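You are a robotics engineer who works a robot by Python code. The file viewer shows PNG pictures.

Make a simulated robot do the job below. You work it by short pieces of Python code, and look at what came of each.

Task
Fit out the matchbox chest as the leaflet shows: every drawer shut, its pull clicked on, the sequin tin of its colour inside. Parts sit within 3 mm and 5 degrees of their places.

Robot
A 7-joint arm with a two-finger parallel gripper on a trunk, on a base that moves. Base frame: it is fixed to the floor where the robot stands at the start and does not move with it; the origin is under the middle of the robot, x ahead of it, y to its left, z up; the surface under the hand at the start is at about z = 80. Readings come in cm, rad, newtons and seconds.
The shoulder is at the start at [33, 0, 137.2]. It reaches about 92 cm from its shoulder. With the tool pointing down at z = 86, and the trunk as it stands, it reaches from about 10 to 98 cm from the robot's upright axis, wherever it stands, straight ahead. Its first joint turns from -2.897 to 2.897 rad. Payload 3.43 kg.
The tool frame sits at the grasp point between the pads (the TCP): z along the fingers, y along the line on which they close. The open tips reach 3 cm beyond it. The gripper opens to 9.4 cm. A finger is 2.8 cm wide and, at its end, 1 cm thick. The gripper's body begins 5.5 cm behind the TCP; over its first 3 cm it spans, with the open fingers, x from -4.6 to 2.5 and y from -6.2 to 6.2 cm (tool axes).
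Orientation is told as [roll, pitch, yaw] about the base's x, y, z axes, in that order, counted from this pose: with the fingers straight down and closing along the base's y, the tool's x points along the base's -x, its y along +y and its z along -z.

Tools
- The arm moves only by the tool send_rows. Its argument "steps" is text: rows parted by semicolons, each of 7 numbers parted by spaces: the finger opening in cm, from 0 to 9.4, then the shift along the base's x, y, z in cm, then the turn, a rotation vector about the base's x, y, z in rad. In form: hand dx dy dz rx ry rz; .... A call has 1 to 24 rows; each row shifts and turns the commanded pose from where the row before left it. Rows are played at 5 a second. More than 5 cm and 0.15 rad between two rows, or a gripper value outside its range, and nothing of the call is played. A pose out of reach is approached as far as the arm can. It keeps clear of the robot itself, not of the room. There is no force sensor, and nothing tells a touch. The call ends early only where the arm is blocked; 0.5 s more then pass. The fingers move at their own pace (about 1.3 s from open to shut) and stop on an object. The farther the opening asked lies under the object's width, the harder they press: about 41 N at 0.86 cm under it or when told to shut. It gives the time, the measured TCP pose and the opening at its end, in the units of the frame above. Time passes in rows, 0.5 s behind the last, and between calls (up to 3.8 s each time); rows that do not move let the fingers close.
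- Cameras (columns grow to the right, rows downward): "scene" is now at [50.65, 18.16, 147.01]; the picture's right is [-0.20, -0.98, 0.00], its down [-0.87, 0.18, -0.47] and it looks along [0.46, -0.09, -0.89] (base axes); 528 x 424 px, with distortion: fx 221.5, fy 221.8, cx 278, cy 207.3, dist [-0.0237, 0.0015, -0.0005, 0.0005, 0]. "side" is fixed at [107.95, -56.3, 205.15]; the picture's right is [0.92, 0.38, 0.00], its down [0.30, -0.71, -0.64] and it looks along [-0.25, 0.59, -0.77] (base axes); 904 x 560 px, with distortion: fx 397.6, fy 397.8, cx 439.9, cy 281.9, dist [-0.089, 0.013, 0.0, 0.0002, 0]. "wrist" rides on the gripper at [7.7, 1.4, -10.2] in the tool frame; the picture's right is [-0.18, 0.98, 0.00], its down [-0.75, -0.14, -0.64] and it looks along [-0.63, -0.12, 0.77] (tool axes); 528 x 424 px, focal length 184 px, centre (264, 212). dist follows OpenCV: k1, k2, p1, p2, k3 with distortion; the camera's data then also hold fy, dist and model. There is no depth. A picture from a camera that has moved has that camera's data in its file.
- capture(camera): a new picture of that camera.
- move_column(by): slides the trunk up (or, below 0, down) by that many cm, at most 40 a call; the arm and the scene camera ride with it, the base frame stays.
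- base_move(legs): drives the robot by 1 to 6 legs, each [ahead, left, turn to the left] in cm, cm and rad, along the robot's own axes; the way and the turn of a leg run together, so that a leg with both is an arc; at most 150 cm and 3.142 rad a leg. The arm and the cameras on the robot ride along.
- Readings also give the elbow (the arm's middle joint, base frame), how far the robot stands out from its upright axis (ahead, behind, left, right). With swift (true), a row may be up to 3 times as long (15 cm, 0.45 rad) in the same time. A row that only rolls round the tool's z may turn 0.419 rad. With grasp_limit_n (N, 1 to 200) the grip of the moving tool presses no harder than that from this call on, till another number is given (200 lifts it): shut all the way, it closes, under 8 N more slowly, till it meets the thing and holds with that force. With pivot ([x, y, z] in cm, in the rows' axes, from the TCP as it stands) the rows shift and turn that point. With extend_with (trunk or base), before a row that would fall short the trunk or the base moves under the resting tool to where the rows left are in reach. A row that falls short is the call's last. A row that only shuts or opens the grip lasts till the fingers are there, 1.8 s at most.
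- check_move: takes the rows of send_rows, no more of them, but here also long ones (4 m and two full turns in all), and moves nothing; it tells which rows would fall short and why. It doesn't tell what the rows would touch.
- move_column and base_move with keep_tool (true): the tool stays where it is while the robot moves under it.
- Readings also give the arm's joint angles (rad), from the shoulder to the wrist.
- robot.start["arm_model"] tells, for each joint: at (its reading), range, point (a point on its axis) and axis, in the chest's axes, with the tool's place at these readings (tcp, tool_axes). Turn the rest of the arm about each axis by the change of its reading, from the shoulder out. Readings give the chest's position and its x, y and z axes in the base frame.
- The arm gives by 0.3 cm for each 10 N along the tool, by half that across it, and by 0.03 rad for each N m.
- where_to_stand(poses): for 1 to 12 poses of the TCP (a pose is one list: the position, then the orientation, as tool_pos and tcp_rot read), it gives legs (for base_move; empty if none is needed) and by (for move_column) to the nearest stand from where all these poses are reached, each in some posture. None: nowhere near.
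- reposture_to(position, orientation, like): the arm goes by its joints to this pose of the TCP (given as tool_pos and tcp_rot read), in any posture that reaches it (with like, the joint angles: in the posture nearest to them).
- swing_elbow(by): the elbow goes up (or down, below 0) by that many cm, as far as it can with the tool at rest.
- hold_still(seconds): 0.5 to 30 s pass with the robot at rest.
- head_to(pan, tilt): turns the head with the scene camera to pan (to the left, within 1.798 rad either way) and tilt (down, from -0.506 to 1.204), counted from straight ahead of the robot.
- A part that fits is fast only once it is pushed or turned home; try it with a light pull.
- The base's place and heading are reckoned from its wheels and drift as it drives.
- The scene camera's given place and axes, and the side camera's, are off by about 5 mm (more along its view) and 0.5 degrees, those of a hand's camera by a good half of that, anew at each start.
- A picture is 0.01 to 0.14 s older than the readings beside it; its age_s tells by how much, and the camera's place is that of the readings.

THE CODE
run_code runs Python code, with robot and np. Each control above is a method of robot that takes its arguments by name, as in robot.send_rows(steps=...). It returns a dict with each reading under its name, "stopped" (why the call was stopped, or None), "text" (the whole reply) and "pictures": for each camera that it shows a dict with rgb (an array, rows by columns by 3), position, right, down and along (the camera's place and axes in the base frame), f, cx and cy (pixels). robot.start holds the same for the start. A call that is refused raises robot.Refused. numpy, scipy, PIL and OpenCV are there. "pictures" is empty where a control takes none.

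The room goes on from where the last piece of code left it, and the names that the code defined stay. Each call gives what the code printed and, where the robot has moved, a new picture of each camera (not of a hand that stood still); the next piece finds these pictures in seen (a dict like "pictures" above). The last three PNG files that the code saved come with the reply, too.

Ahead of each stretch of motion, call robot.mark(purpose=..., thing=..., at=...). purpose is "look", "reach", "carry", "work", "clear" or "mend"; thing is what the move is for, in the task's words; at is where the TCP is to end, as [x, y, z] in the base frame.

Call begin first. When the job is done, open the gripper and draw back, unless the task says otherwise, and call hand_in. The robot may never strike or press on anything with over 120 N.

Request:
begin()

```text
The code runs in /workdir/runs/start0.
time: 0.0
tool_pos: [67.04, -22.74, 127.88]
tcp_rot: [0.0, -0.001, 0.0]
finger_gap: 9.4
joint angles: [1.55, 1.58, -1.206, 2.272, 1.82, -1.841, 0.759]
elbow: [37.18, -36.89, 138.57]
trunk travel left (down, up): [-56.7, 4.3]
robot x, y, heading: [-0.38, -0.19, -0.001]
stands out: [72.1, 45.0, 29.0, 44.1]
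chest position: [32.93, -0.04, 137.18]
chest axes: [[1.0, 0.0, -0.0001], [0.0, 1.0, 0.0001], [0.0001, -0.0001, 1.0]]
head pan, tilt: [-0.204, 1.087]
at 0 s; pictures: scene, wrist, side
```

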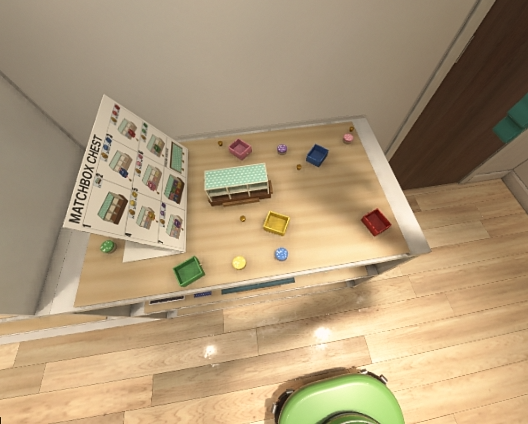

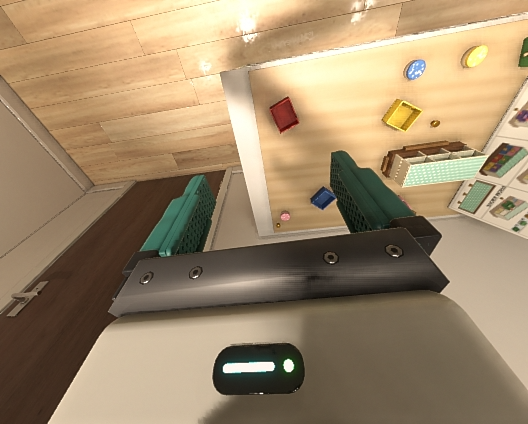

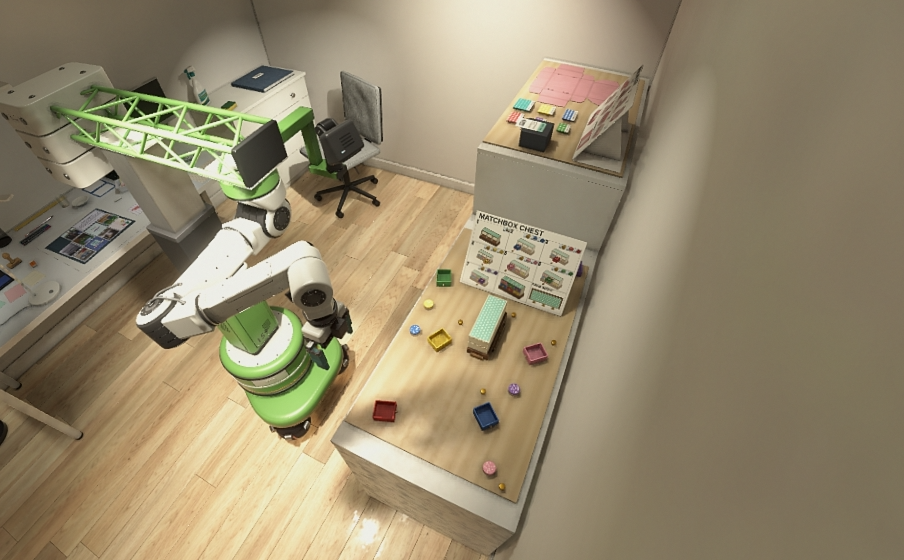

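```python
import cv2, numpy as np
from PIL import Image
print(robot.start.keys())
print(robot.start['text'])
for k,v in robot.start['pictures'].items():
    print(k,{a:b for a,b in v.items() if a!='rgb'})
print(robot.start['arm_model'])
P0=robot.start['pictures']
def crop(p,box,s,name):
    im=Image.fromarray(p['rgb'] if isinstance(p,dict) else p).crop(box)
    im=im.resize((int(im.width*s),int(im.height*s)),Image.LANCZOS); im.save(name); return im
im=crop(P0['scene'],(55,85,200,265),7,'a.png')
im.rotate(-80,expand=True,resample=Image.BICUBIC).save('a.png')
crop(P0['side'],(450,200,600,330),8,'b.png')
crop(P0['scene'],(160,110,410,300),5,'c.png')
```

```text
dict_keys(['stopped', 'text', 'time', 'tool_pos', 'tcp_rot', 'finger_gap', 'joint angles', 'elbow', 'trunk travel left (down, up)', 'robot x, y, heading', 'stands out', 'chest position', 'chest axes', 'head pan, tilt', 'pictures', 'arm_model'])
time: 0.0
tool_pos: [67.04, -22.74, 127.88]
tcp_rot: [0.0, -0.001, 0.0]
finger_gap: 9.4
joint angles: [1.55, 1.58, -1.206, 2.272, 1.82, -1.841, 0.759]
elbow: [37.18, -36.89, 138.57]
trunk travel left (down, up): [-56.7, 4.3]
robot x, y, heading: [-0.38, -0.19, -0.001]
stands out: [72.1, 45.0, 29.0, 44.1]
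chest position: [32.93, -0.04, 137.18]
chest axes: [[1.0, 0.0, -0.0001], [0.0, 1.0, 0.0001], [0.0001, -0.0001, 1.0]]
head pan, tilt: [-0.204, 1.087]
scene {'position': array([ 50.65,  18.16, 147.01]), 'right': array([-0.2028, -0.9792,  0.    ]), 'down': array([-0.8669,  0.1795, -0.4651]), 'along': array([ 0.4555, -0.0943, -0.8852]), 'f': 221.5, 'cx': 278.0, 'cy': 207.3, 'fy': 221.8, 'dist': array([-0.0237,  0.0015, -0.0005,  0.0005,  0.    ]), 'model': 'radial', 'age_s': 0.094}
wrist {'position': array([ 59.37, -21.27, 138.12]), 'right': array([0.1848, 0.9828, 0.0014]), 'down': array([ 0.7529, -0.1425,  0.6425]), 'along': array([ 0.6316, -0.1176, -0.7663]), 'f': 183.9, 'cx': 264.0, 'cy': 212.0, 'age_s': 0.113}
side {'position': array([107.95, -56.3 , 205.15]), 'right': array([0.9231, 0.3845, 0.    ]), 'down': array([ 0.2956, -0.7099, -0.6393]), 'along': array([-0.2458,  0.5901, -0.769 ]), 'f': 397.6, 'cx': 439.9, 'cy': 281.9, 'fy': 397.8, 'dist': array([-0.089 ,  0.013 ,  0.    ,  0.0002,  0.    ]), 'model': 'radial', 'age_s': 0.097}
{'at': [1.54898, 1.57952, -1.20567, 2.27259, 1.81951, -1.84115, 0.75922], 'range': [[-2.86234, 2.86234], [-1.15192, 2.16421], [-2.56563, 2.56563], [0.03491, 2.56563], [-2.86234, 2.86234], [-2.00713, 2.00713], [-3.00197, 3.00197]], 'point': [[-0.02, 0.01, 10.03], [-0.02, 0.01, 0.03], [0.22, -11.12, 0.12], [4.29, -36.99, 1.69], [13.97, -32.82, 5.4], [34.06, -22.67, 11.37], [34.06, -22.67, 4.37]], 'axis': [[0.0001, -0.0001, -1.0], [-0.9998, -0.0217, -0.0001], [0.0217, -0.9997, 0.0088], [-0.3574, 0.0004, 0.934], [0.699, 0.6633, 0.2672], [0.6883, -0.7254, 0.0001], [0.0002, 0.0, -1.0]], 'slides': [False, False, False, False, False, False, False], 'tcp': [34.06, -22.67, -9.13], 'tool_axes': [[-1.0, 0.0001, -0.0002], [0.0001, 1.0, 0.0], [0.0002, 0.0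, -1.0]]}
at 0 s; pictures: a.png, b.png, c.png
```

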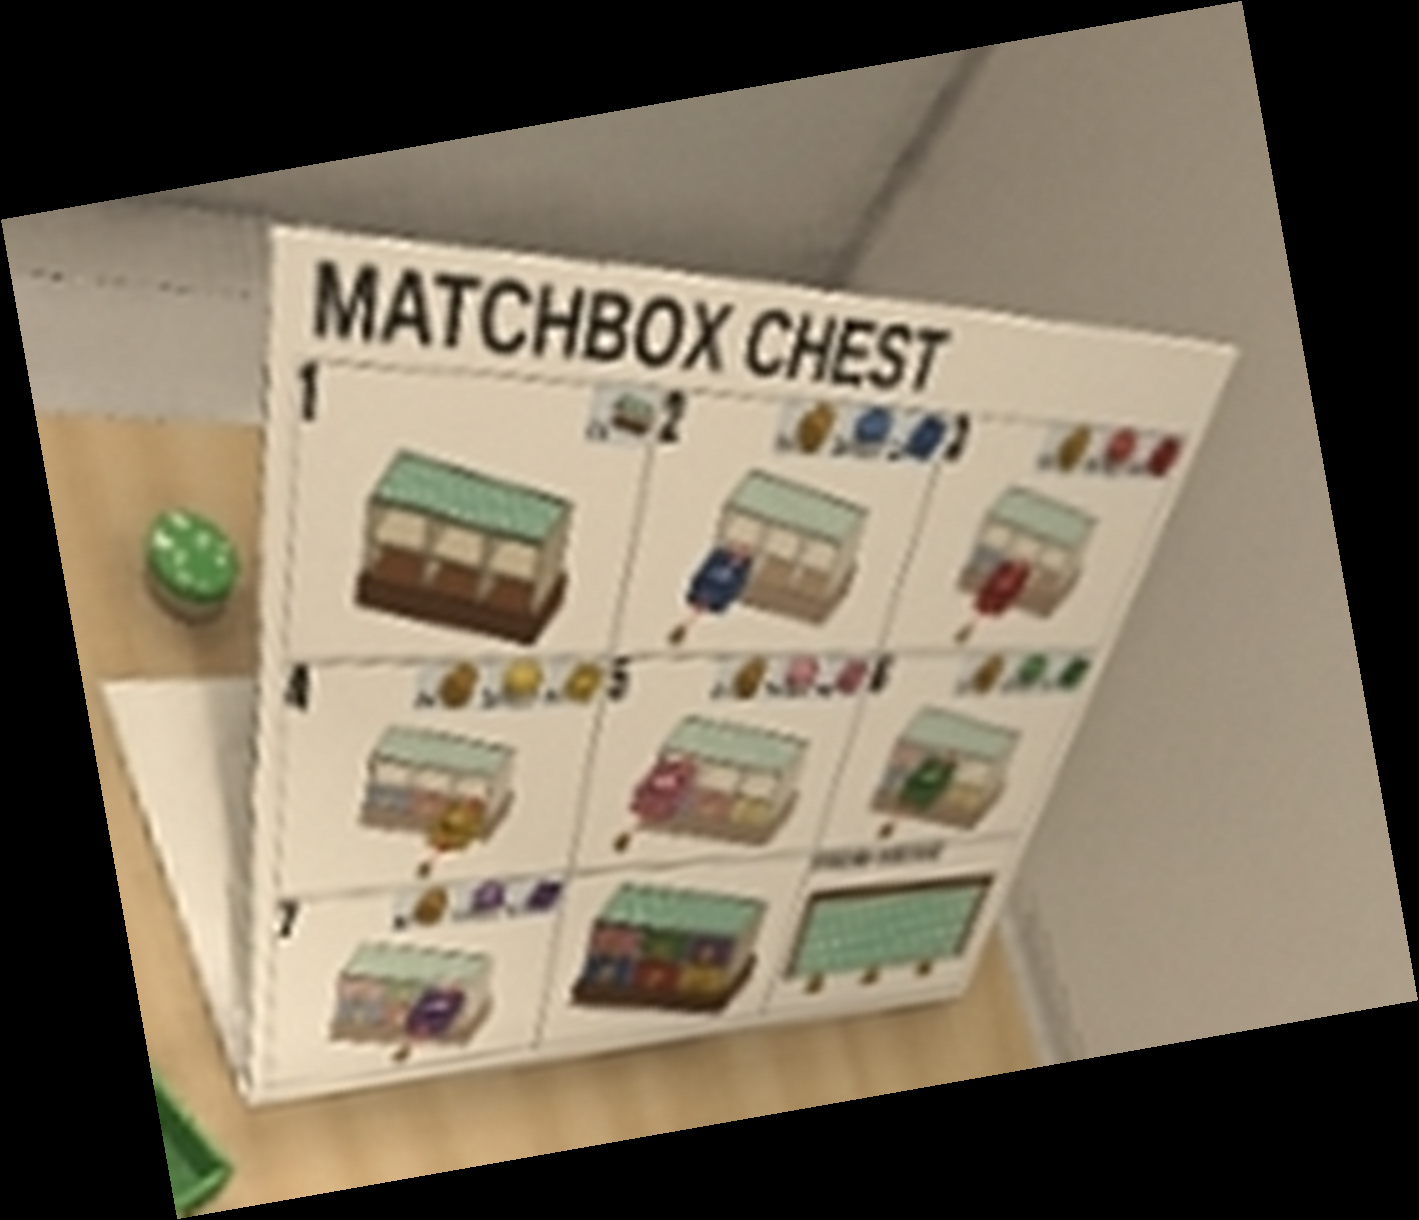

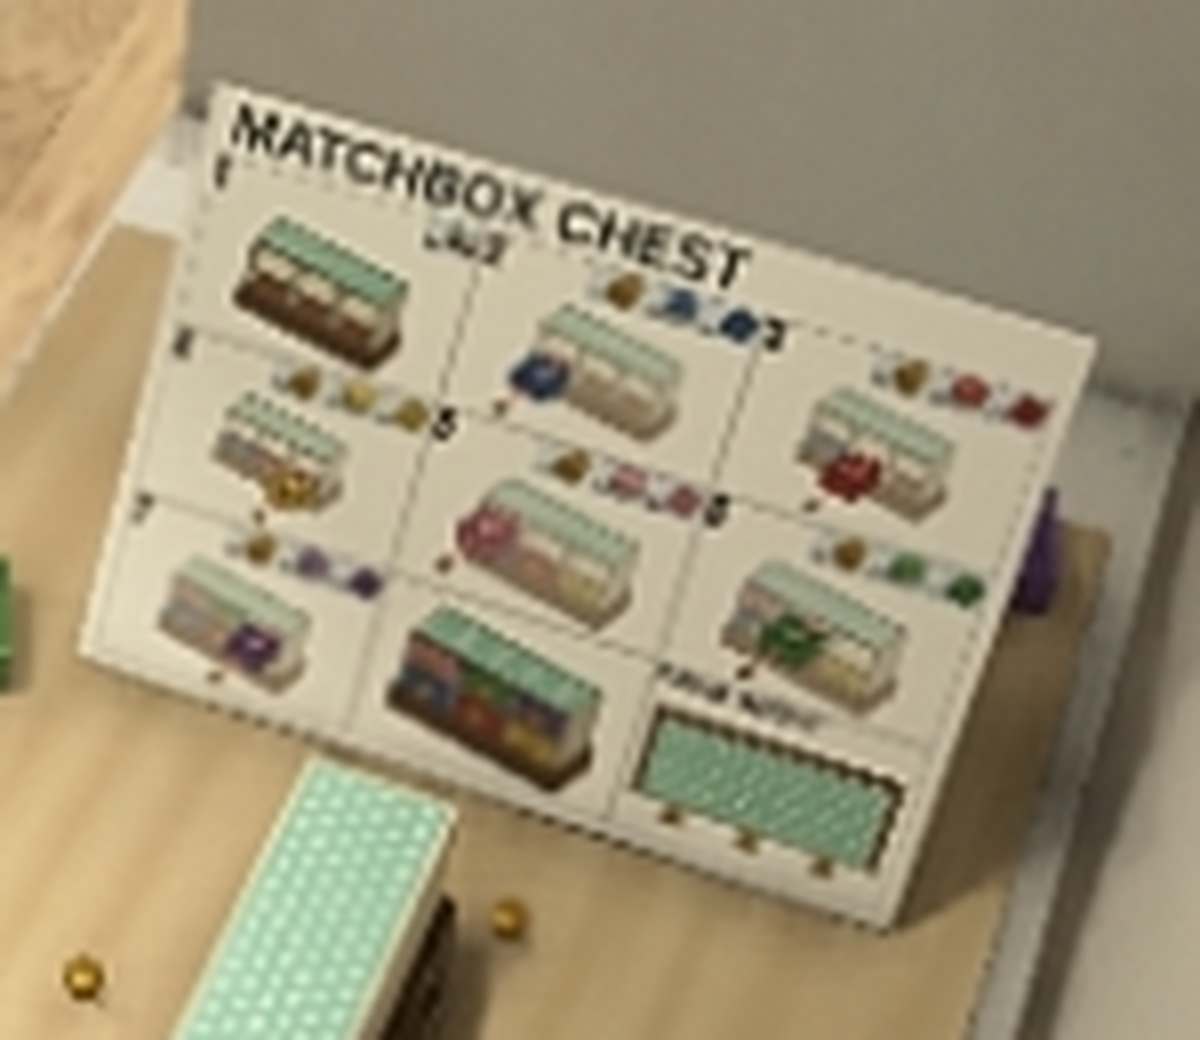

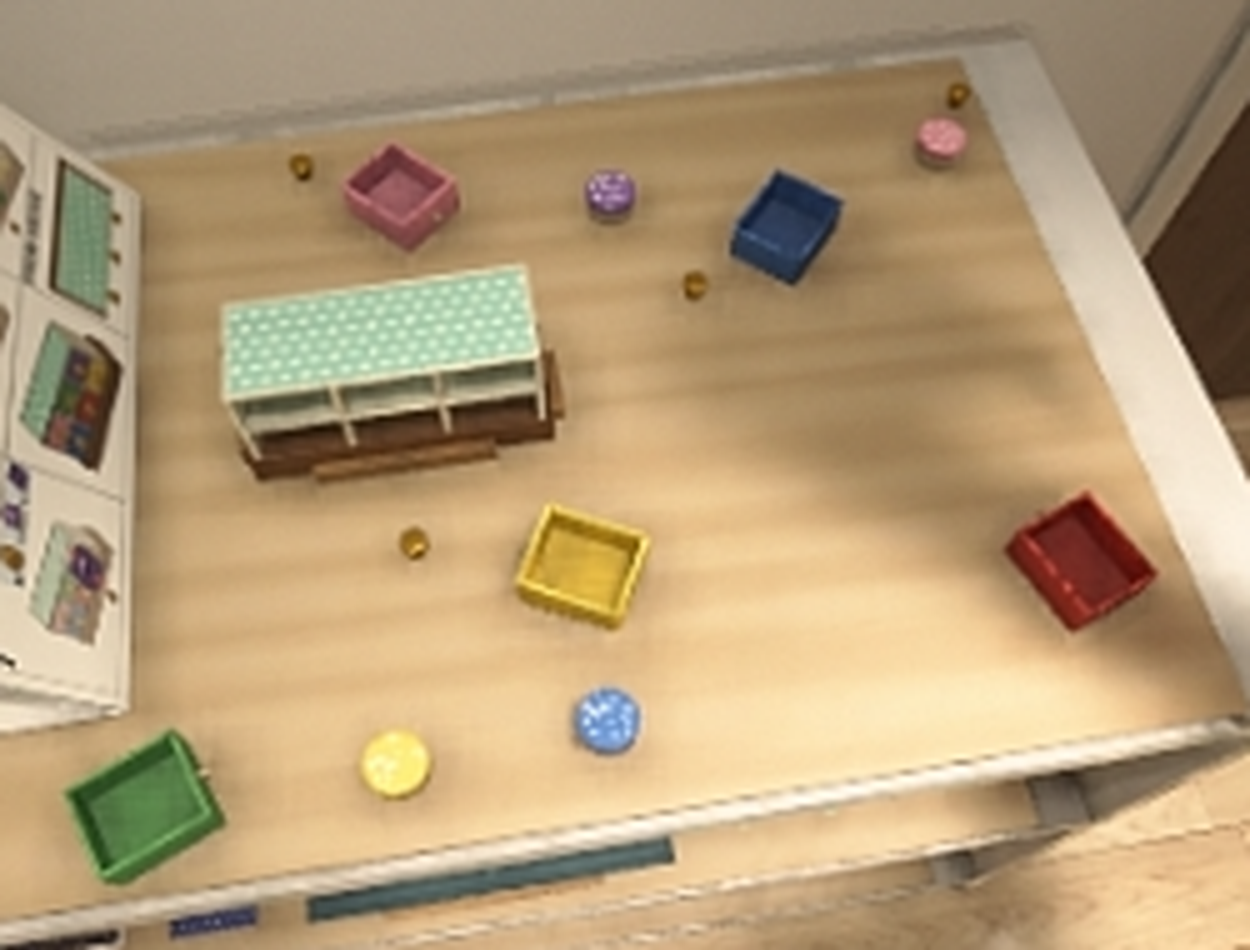

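```python
from scipy.spatial.transform import Rotation as Rot
from scipy.optimize import least_squares
def K(p):
    return np.array([[p['f'],0,p['cx']],[0,p.get('fy',p['f']),p['cy']],[0,0,1.]])
def Rc(p): return np.array([p['right'],p['down'],p['along']],float)
def dist(p): return np.array(p.get('dist',np.zeros(5)),float)
def ray(p,uv):
    n=cv2.undistortPoints(np.array([[uv]],float),K(p),dist(p))[0,0]
    d=Rc(p).T@np.array([n[0],n[1],1]); return np.array(p['position'],float),d/np.linalg.norm(d)
def onz(p,uv,z):
    o,d=ray(p,uv); return o+d*(z-o[2])/d[2]
def proj(p,X):
    X=np.atleast_2d(np.array(X,float)); c=(X-np.array(p['position']))@Rc(p).T
    x=c[:,0]/c[:,2]; y=c[:,1]/c[:,2]; k1,k2,p1,p2,k3=dist(p); r2=x*x+y*y
    f=1+k1*r2+k2*r2**2+k3*r2**3
    xd=x*f+2*p1*x*y+p2*(r2+2*x*x); yd=y*f+p1*(r2+2*y*y)+2*p2*x*y
    k=K(p); return np.stack([k[0,0]*xd+k[0,2],k[1,1]*yd+k[1,2]],1)
def tri(obs):
    A=np.zeros((3,3));b=np.zeros(3);rs=[]
    for p,uv in obs:
        o,d=ray(p,uv);M=np.eye(3)-np.outer(d,d);A+=M;b+=M@o;rs.append((o,M))
    X=np.linalg.solve(A,b); return X,[round(float(np.linalg.norm(M@(X-o))),2) for o,M in rs]
np.set_printoptions(precision=3,suppress=True,linewidth=160)
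def zoom(p,box,s,name=None,step=10,pts=None,lines=None,gain=None):
    rgb=p['rgb'] if isinstance(p,dict) else p
    x0,y0,x1,y1=[int(v) for v in box]
    M=np.array([[s,0,-(x0-0.5)*s-0.5],[0,s,-(y0-0.5)*s-0.5]])
    im=cv2.warpAffine(np.ascontiguousarray(rgb),M,(int((x1-x0)*s),int((y1-y0)*s)),flags=cv2.INTER_CUBIC)
    if gain: im=(255*(im/255.)**gain).astype(np.uint8)
    f=lambda u,v:(int(round(((u-x0+0.5)*s-0.5)*16)),int(round(((v-y0+0.5)*s-0.5)*16)))
    if step:
        for u in range((x0//step+1)*step,x1,step):
            a=f(u,0)[0]//16; cv2.line(im,(a,0),(a,8),(0,0,255),1); cv2.putText(im,str(u),(a-12,20),0,0.4,(0,0,255),1)
            for v in range((y0//step+1)*step,y1,step):
                b=f(0,v)[1]//16; cv2.circle(im,(a,b),1,(0,0,255),-1)
        for v in range((y0//step+1)*step,y1,step):
            b=f(0,v)[1]//16; cv2.line(im,(0,b),(8,b),(0,0,255),1); cv2.putText(im,str(v),(10,b+4),0,0.4,(0,0,255),1)
    if pts is not None:
        for u,v in pts: cv2.circle(im,f(u,v),32,(255,0,255),-1,cv2.LINE_AA,4)
    if lines is not None:
        for a,b in lines: cv2.line(im,f(*a),f(*b),(255,0,255),1,cv2.LINE_AA,4)
    if name: Image.fromarray(im).save(name)
    return im
zoom(P0['scene'],(195,130,305,245),10,'a.png')
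zoom(P0['side'],(400,280,570,440),7,'b.png')
zoom(P0['wrist'],(370,30,528,200),7,'c.png')
```

```text
at 0 s; pictures: a.png, b.png, c.png
```

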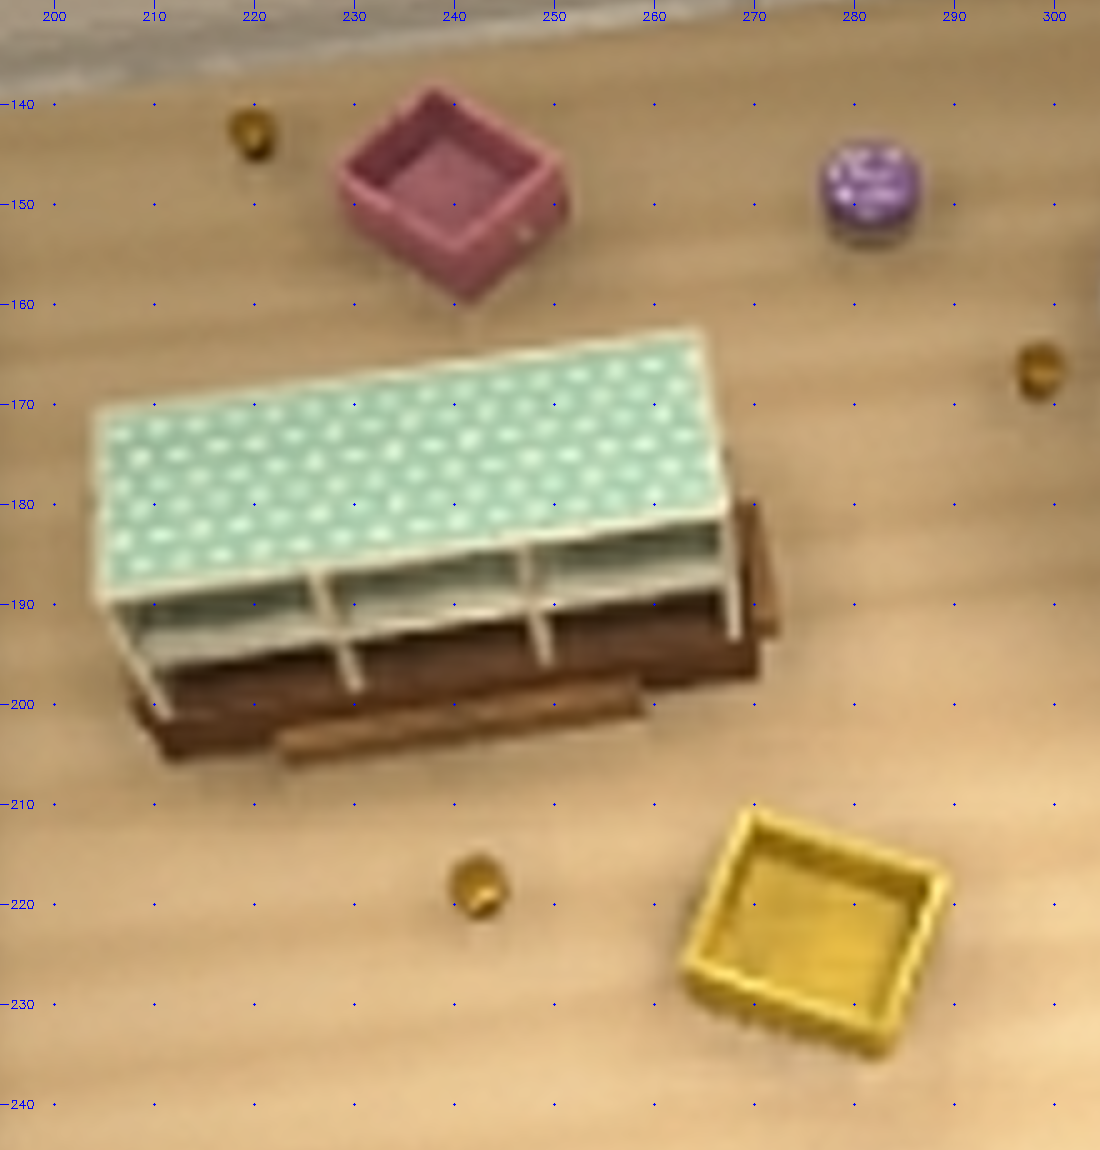

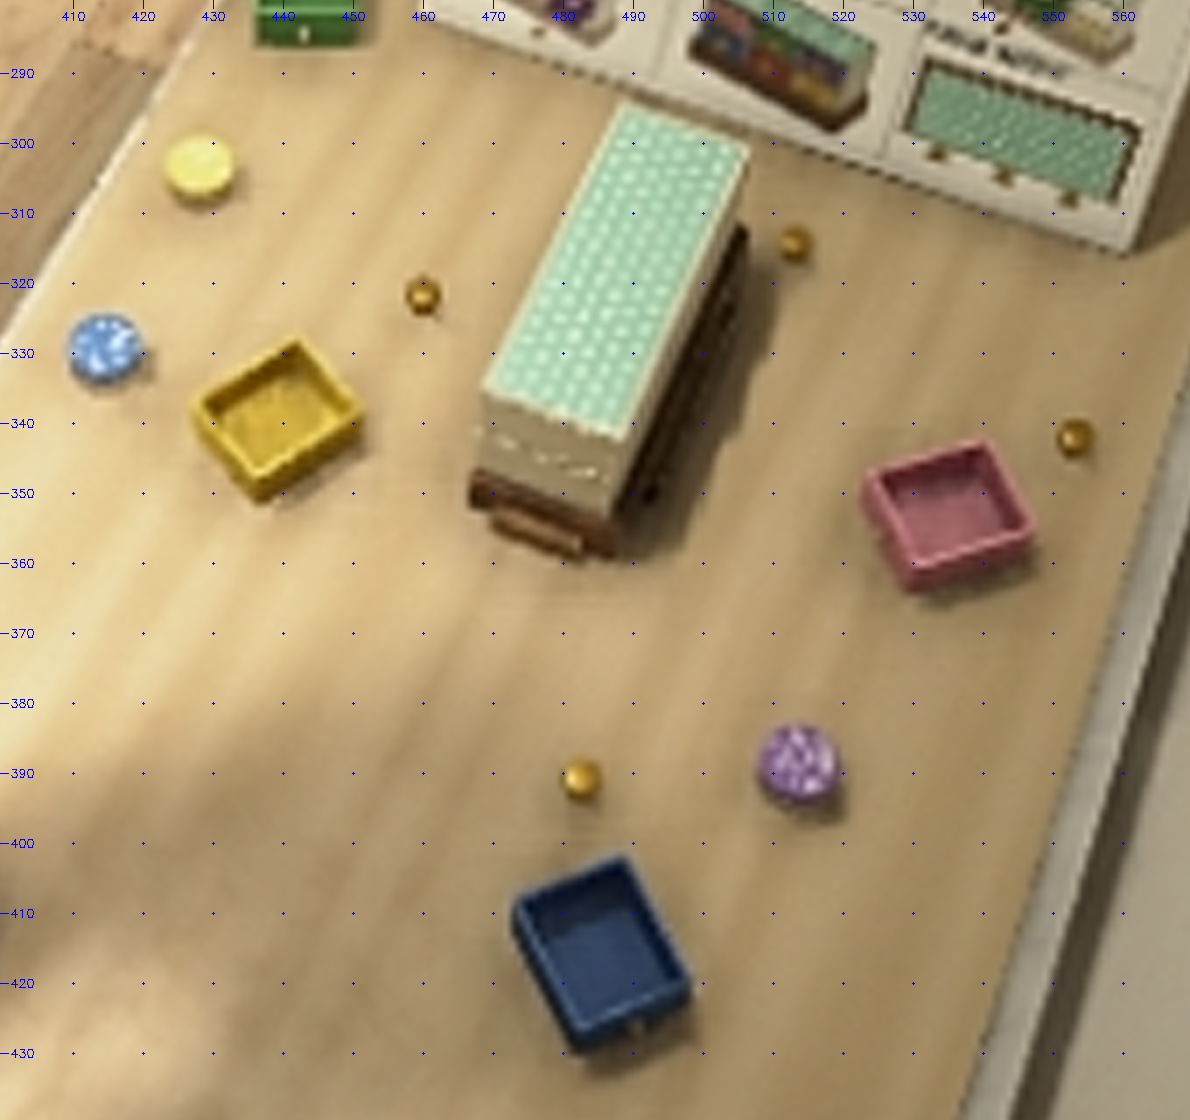

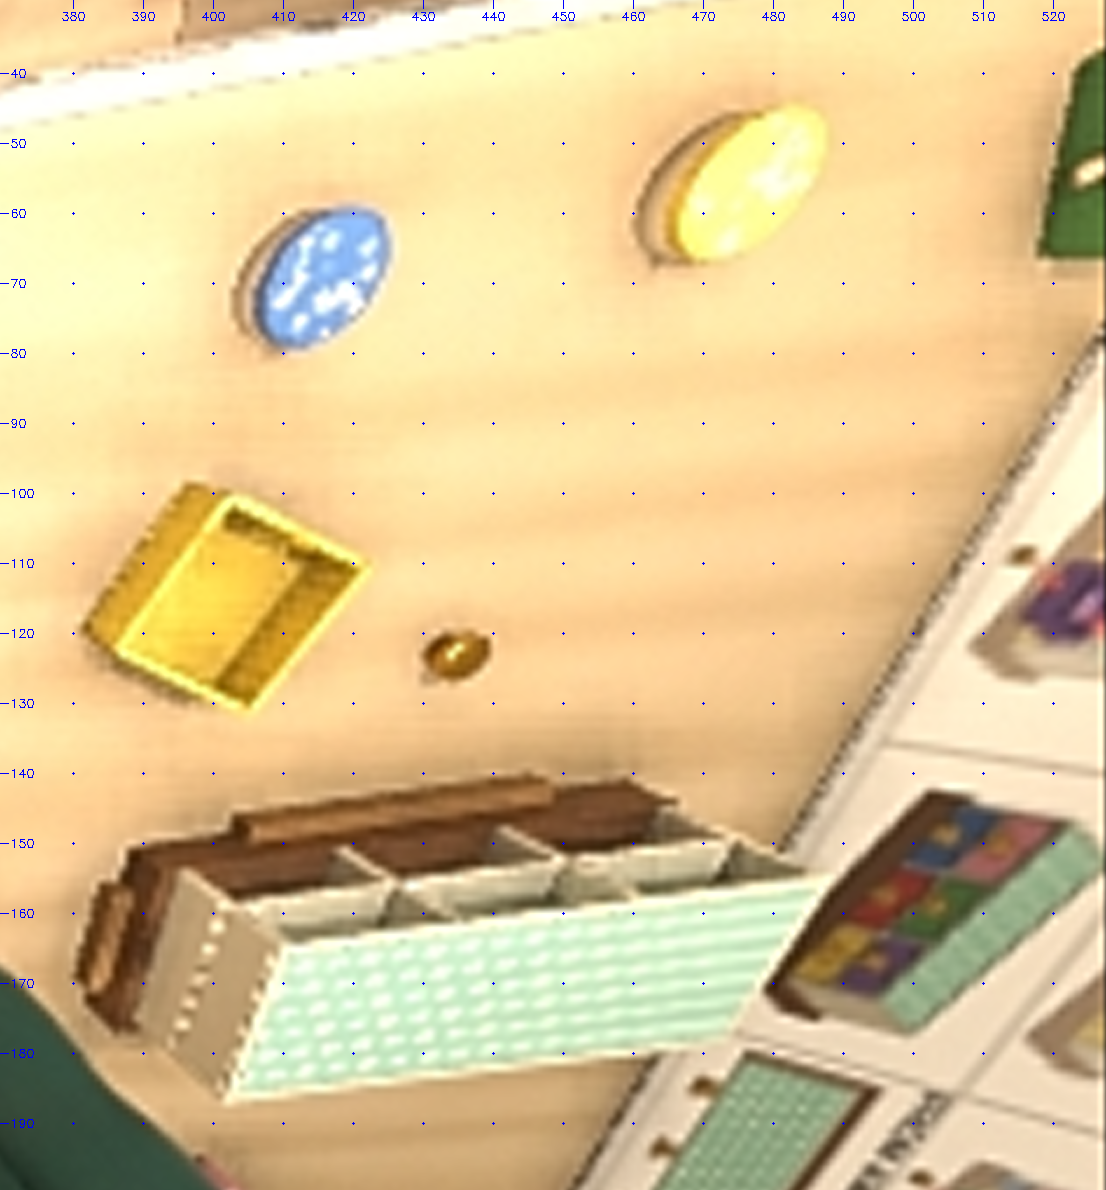

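```python
S,D,W=P0['scene'],P0['side'],P0['wrist']
def T(n,*o):
    X,r=tri(o); print(n,X,r); return X
a=T('chest top FR',(S,(267.2,181.3)),(D,(468.6,334.8)),(W,(409.6,163.8)))
b=T('chest top FL',(S,(204.2,189.6)),(D,(488.3,294.2)),(W,(488,154.5)))
c=T('chest top BR',(S,(264.8,162.3)),(D,(488.8,342.3)),(W,(401.5,187.3)))
d=T('chest top BL',(S,(204,170.5)),(D,(506.6,300.8)))
print(np.linalg.norm(a-b),np.linalg.norm(a-c))
T('pull1',(S,(242.5,218.2)),(D,(460,321.8)),(W,(434.8,123)))
T('pull2',(S,(298.6,166.5)),(D,(482.5,390.8)))
T('pull3',(S,(219.8,142.8)),(D,(553,342)))
T('ytin',(S,(239.2,262.7)),(D,(428,303.2)),(W,(477.2,55.5)))
T('btin',(S,(281.7,253.8)),(D,(414.5,329)),(W,(416,69)))
T('ptin',(S,(281.7,148)),(D,(513.6,388.3)))
y1=T('yd1',(S,(269.3,210.3)),(D,(451.5,338.2)),(W,(422.5,110.5)))
y2=T('yd2',(S,(289.8,217.2)),(D,(436,348.3)),(W,(405,131.7)))
y3=T('yd3',(S,(262.8,226.2)),(D,(442,328)),(W,(403,99.5)))
y4=T('yd4',(S,(284,233)),(D,(427,337.7)),(W,(385.8,122.6)))
print(np.linalg.norm(y1-y2),np.linalg.norm(y1-y3))
T('leafTL',(S,(62.5,226.5)),(D,(476.5,210.2)))
T('leafTR',(S,(104,94.5)),(D,(587,242.3)))
T('leafBL',(S,(186,252.5)),(D,(460,281.5)))
T('leafBR',(S,(188,147.5)),(D,(561,316)))
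for n,uv in dict(tableFR=(430,252),tableBR=(366,116),tableFL=(48,316),gtin=(107.5,246),gdr=(189,271),rdr=(376,221),bdr=(317,155),pinktin=(348,138),pull=(351.5,129)).items(): print(n,onz(S,uv,80))
for n,uv in dict(pull=(513,314.4),purple=(580,270),tblBL=(600,252),tFL=(472,222)).items(): print(n,onz(D,uv,81))
zoom(S,(40,200,210,330),7,'a.png')
zoom(D,(440,190,620,330),6,'b.png')
zoom(S,(295,110,410,245),8,'c.png')
```

```text
chest top FR [89.006 13.813 90.809] [0.23, 0.25, 0.35]
chest top FL [89.703 32.771 91.21 ] [0.22, 0.35, 0.48]
chest top BR [96.241 13.353 91.237] [0.34, 0.29, 0.38]
chest top BL [97.016 32.357 90.957] [0.03, 0.03]
18.974526429989876 7.262613967565127
pull1 [82.578 23.514 81.861] [0.22, 0.32, 0.45]
pull2 [99.422  0.437 81.777] [0.16, 0.16]
pull3 [117.063  27.945  81.76 ] [0.08, 0.08]
ytin [68.279 26.247 82.912] [0.25, 0.47, 0.55]
btin [68.394 13.641 82.649] [0.27, 0.42, 0.48]
ptin [108.743   4.807  82.563] [0.14, 0.14]
yd1 [80.756 15.487 84.325] [1.81, 2.49, 3.93]
yd2 [79.318  9.215 87.242] [1.74, 2.39, 3.04]
yd3 [77.275 17.138 80.155] [1.82, 1.84, 3.07]
yd4 [76.086 10.387 83.902] [2.07, 1.28, 3.1]
7.065601377487233 5.677138558887753
leafTL [ 75.777  57.036 106.913] [0.03, 0.03]
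leafTR [117.739  55.893 106.752] [0.23, 0.23]
leafBL [75.465 42.318 80.508] [0.35, 0.35]
leafBR [117.394  40.457  81.63 ] [0.14, 0.14]
tableFR [ 60.071 -32.238  80.   ]
tableBR [121.635 -36.051  80.   ]
tableFL [64.618 80.794 80.   ]
gtin [82.515 66.876 80.   ]
gdr [69.5   41.406 80.   ]
rdr [ 73.488 -19.825  80.   ]
bdr [104.617  -8.574  80.   ]
pinktin [110.744 -23.641  80.   ]
pull [115.339 -26.901  80.   ]
pull [100.203  34.813  81.   ]
purple [120.226  67.667  81.   ]
tblBL [126.724  81.843  81.   ]
tFL [68.127 78.17  81.   ]
at 0 s; pictures: a.png, b.png, c.png
```

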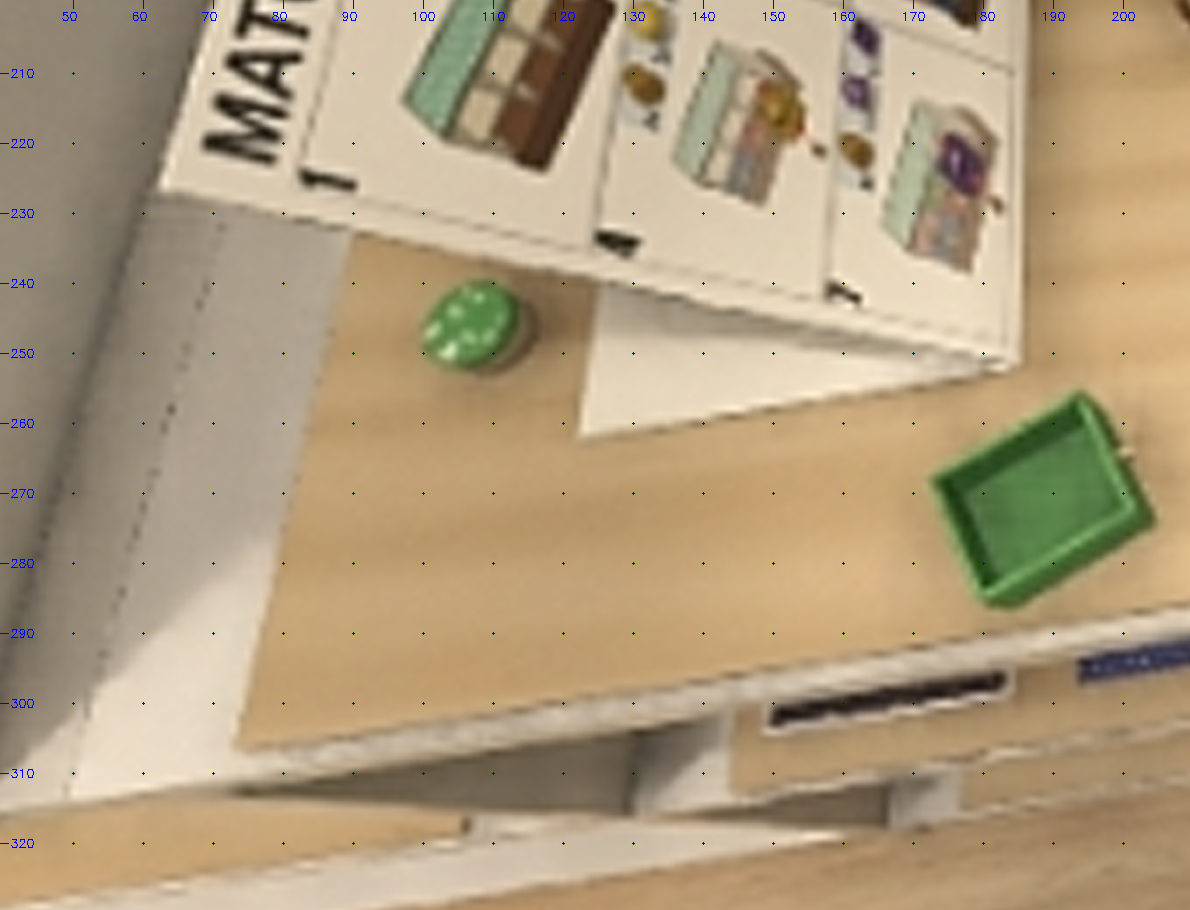

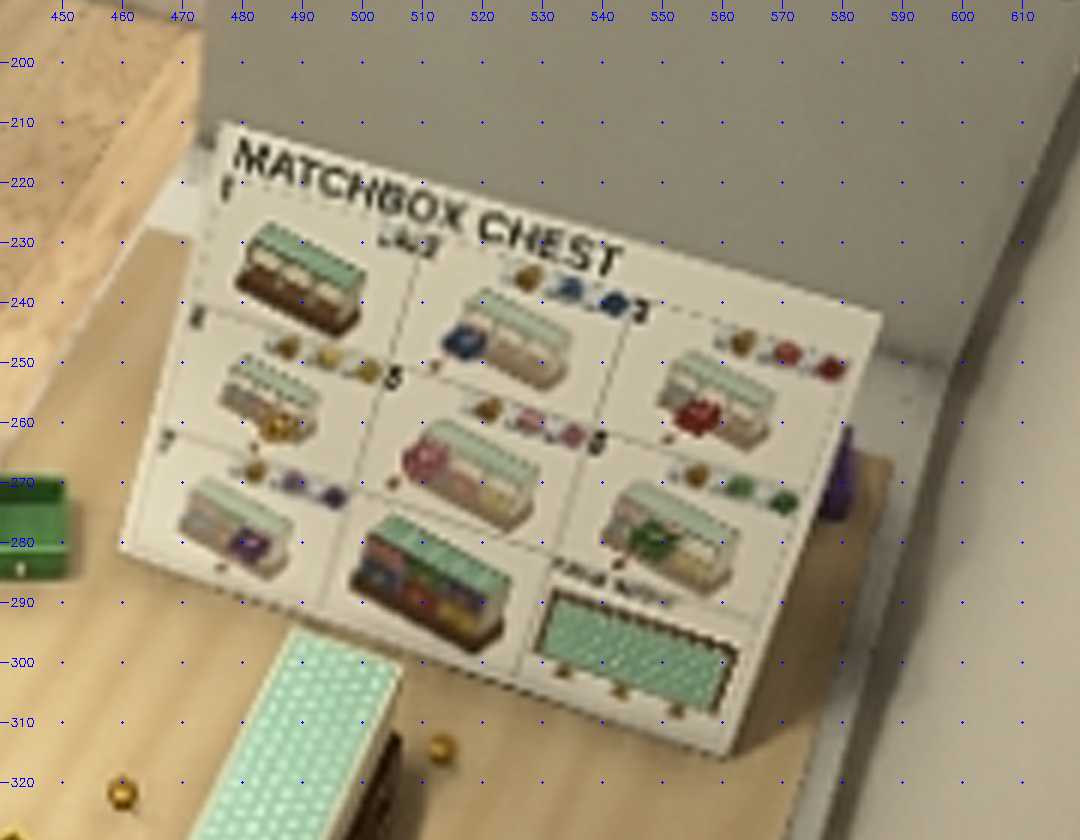

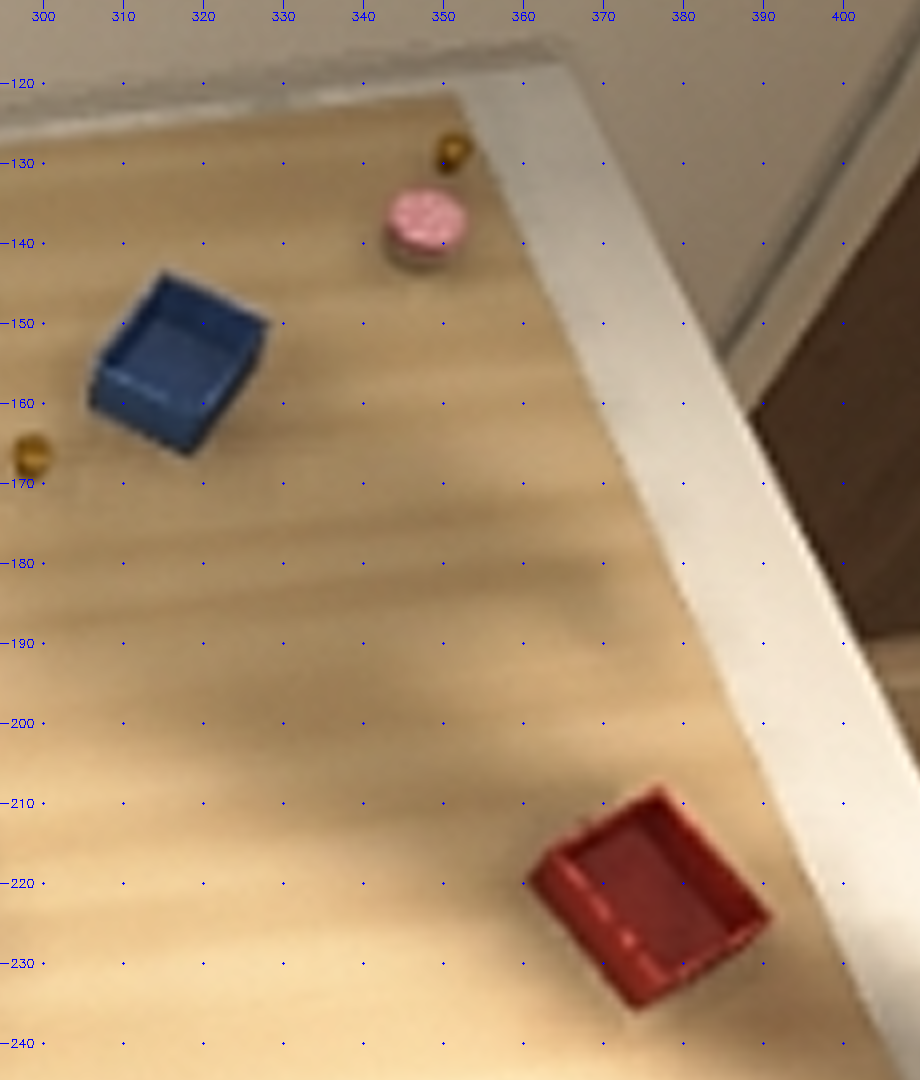

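```python
AM=robot.start['arm_model']
q0=np.array(AM['at']); JR=np.array(AM['range']); JP=np.array(AM['point']); JA=np.array(AM['axis']); JA/=np.linalg.norm(JA,axis=1)[:,None]
R_home=np.diag([-1.,1,-1])
def fk(q):
    R=np.eye(3);t=np.zeros(3);pts=[];axs=[]
    for i in range(7):
        pts.append(R@JP[i]+t);axs.append(R@JA[i])
        Ri=Rot.from_rotvec(JA[i]*(q[i]-q0[i])).as_matrix()
        t=R@(JP[i]-Ri@JP[i])+t;R=R@Ri
    return R@np.array(AM['tcp'])+t,R@np.array(AM['tool_axes']).T,np.array(pts),np.array(axs)
def rpy2R(r): return Rot.from_euler('xyz',r).as_matrix()@R_home
def R2rpy(R): return Rot.from_matrix(R@R_home.T).as_euler('xyz')
for z in (10,20,30): print(z,onz(S,(340,371),z),onz(S,(385,378),z),onz(S,(277,393),z))
zoom(S,(130,250,440,424),4,'a.png',step=20)
zoom(D,(190,180,460,460),4,'b.png',step=20)
for n,uv in dict(a=(430,252),b=(48,316),c=(240,283)).items(): print(n,onz(S,uv,80.3))
print(robot.where_to_stand(poses=[[115,-27,84,0,0,0],[117,28,84,0,0,0],[68,13,84,0,0,0],[85,23,86,0,0,0]])['text'])
print(robot.where_to_stand(poses=[[118,68,84,0,0,0],[82,66,84,0,0,0],[85,23,86,0,0,0]])['text'])
print(robot.where_to_stand(poses=[[118,68,84,0,0,0],[110,-23,84,0,0,0],[85,23,86,0,0,0]])['text'])
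```

```text
10 [22.672 -8.234 10.   ] [ 15.02  -29.539  10.   ] [20.462 24.954 10.   ]
20 [24.714 -6.308 20.   ] [ 17.621 -26.057  20.   ] [22.666 24.458 20.   ]
30 [26.756 -4.381 30.   ] [ 20.221 -22.576  30.   ] [24.869 23.962 30.   ]
a [ 60.029 -32.013  80.3  ]
b [64.555 80.514 80.3  ]
c [62.996 26.842 80.3  ]
legs: [[30.0, -7.5, 0.0]]
by: -20.0
legs: [[30.0, 52.5, 0.0]]
by: -30.0
legs: None
by: None
at 0 s; pictures: scene, wrist, side, a.png, b.png
```

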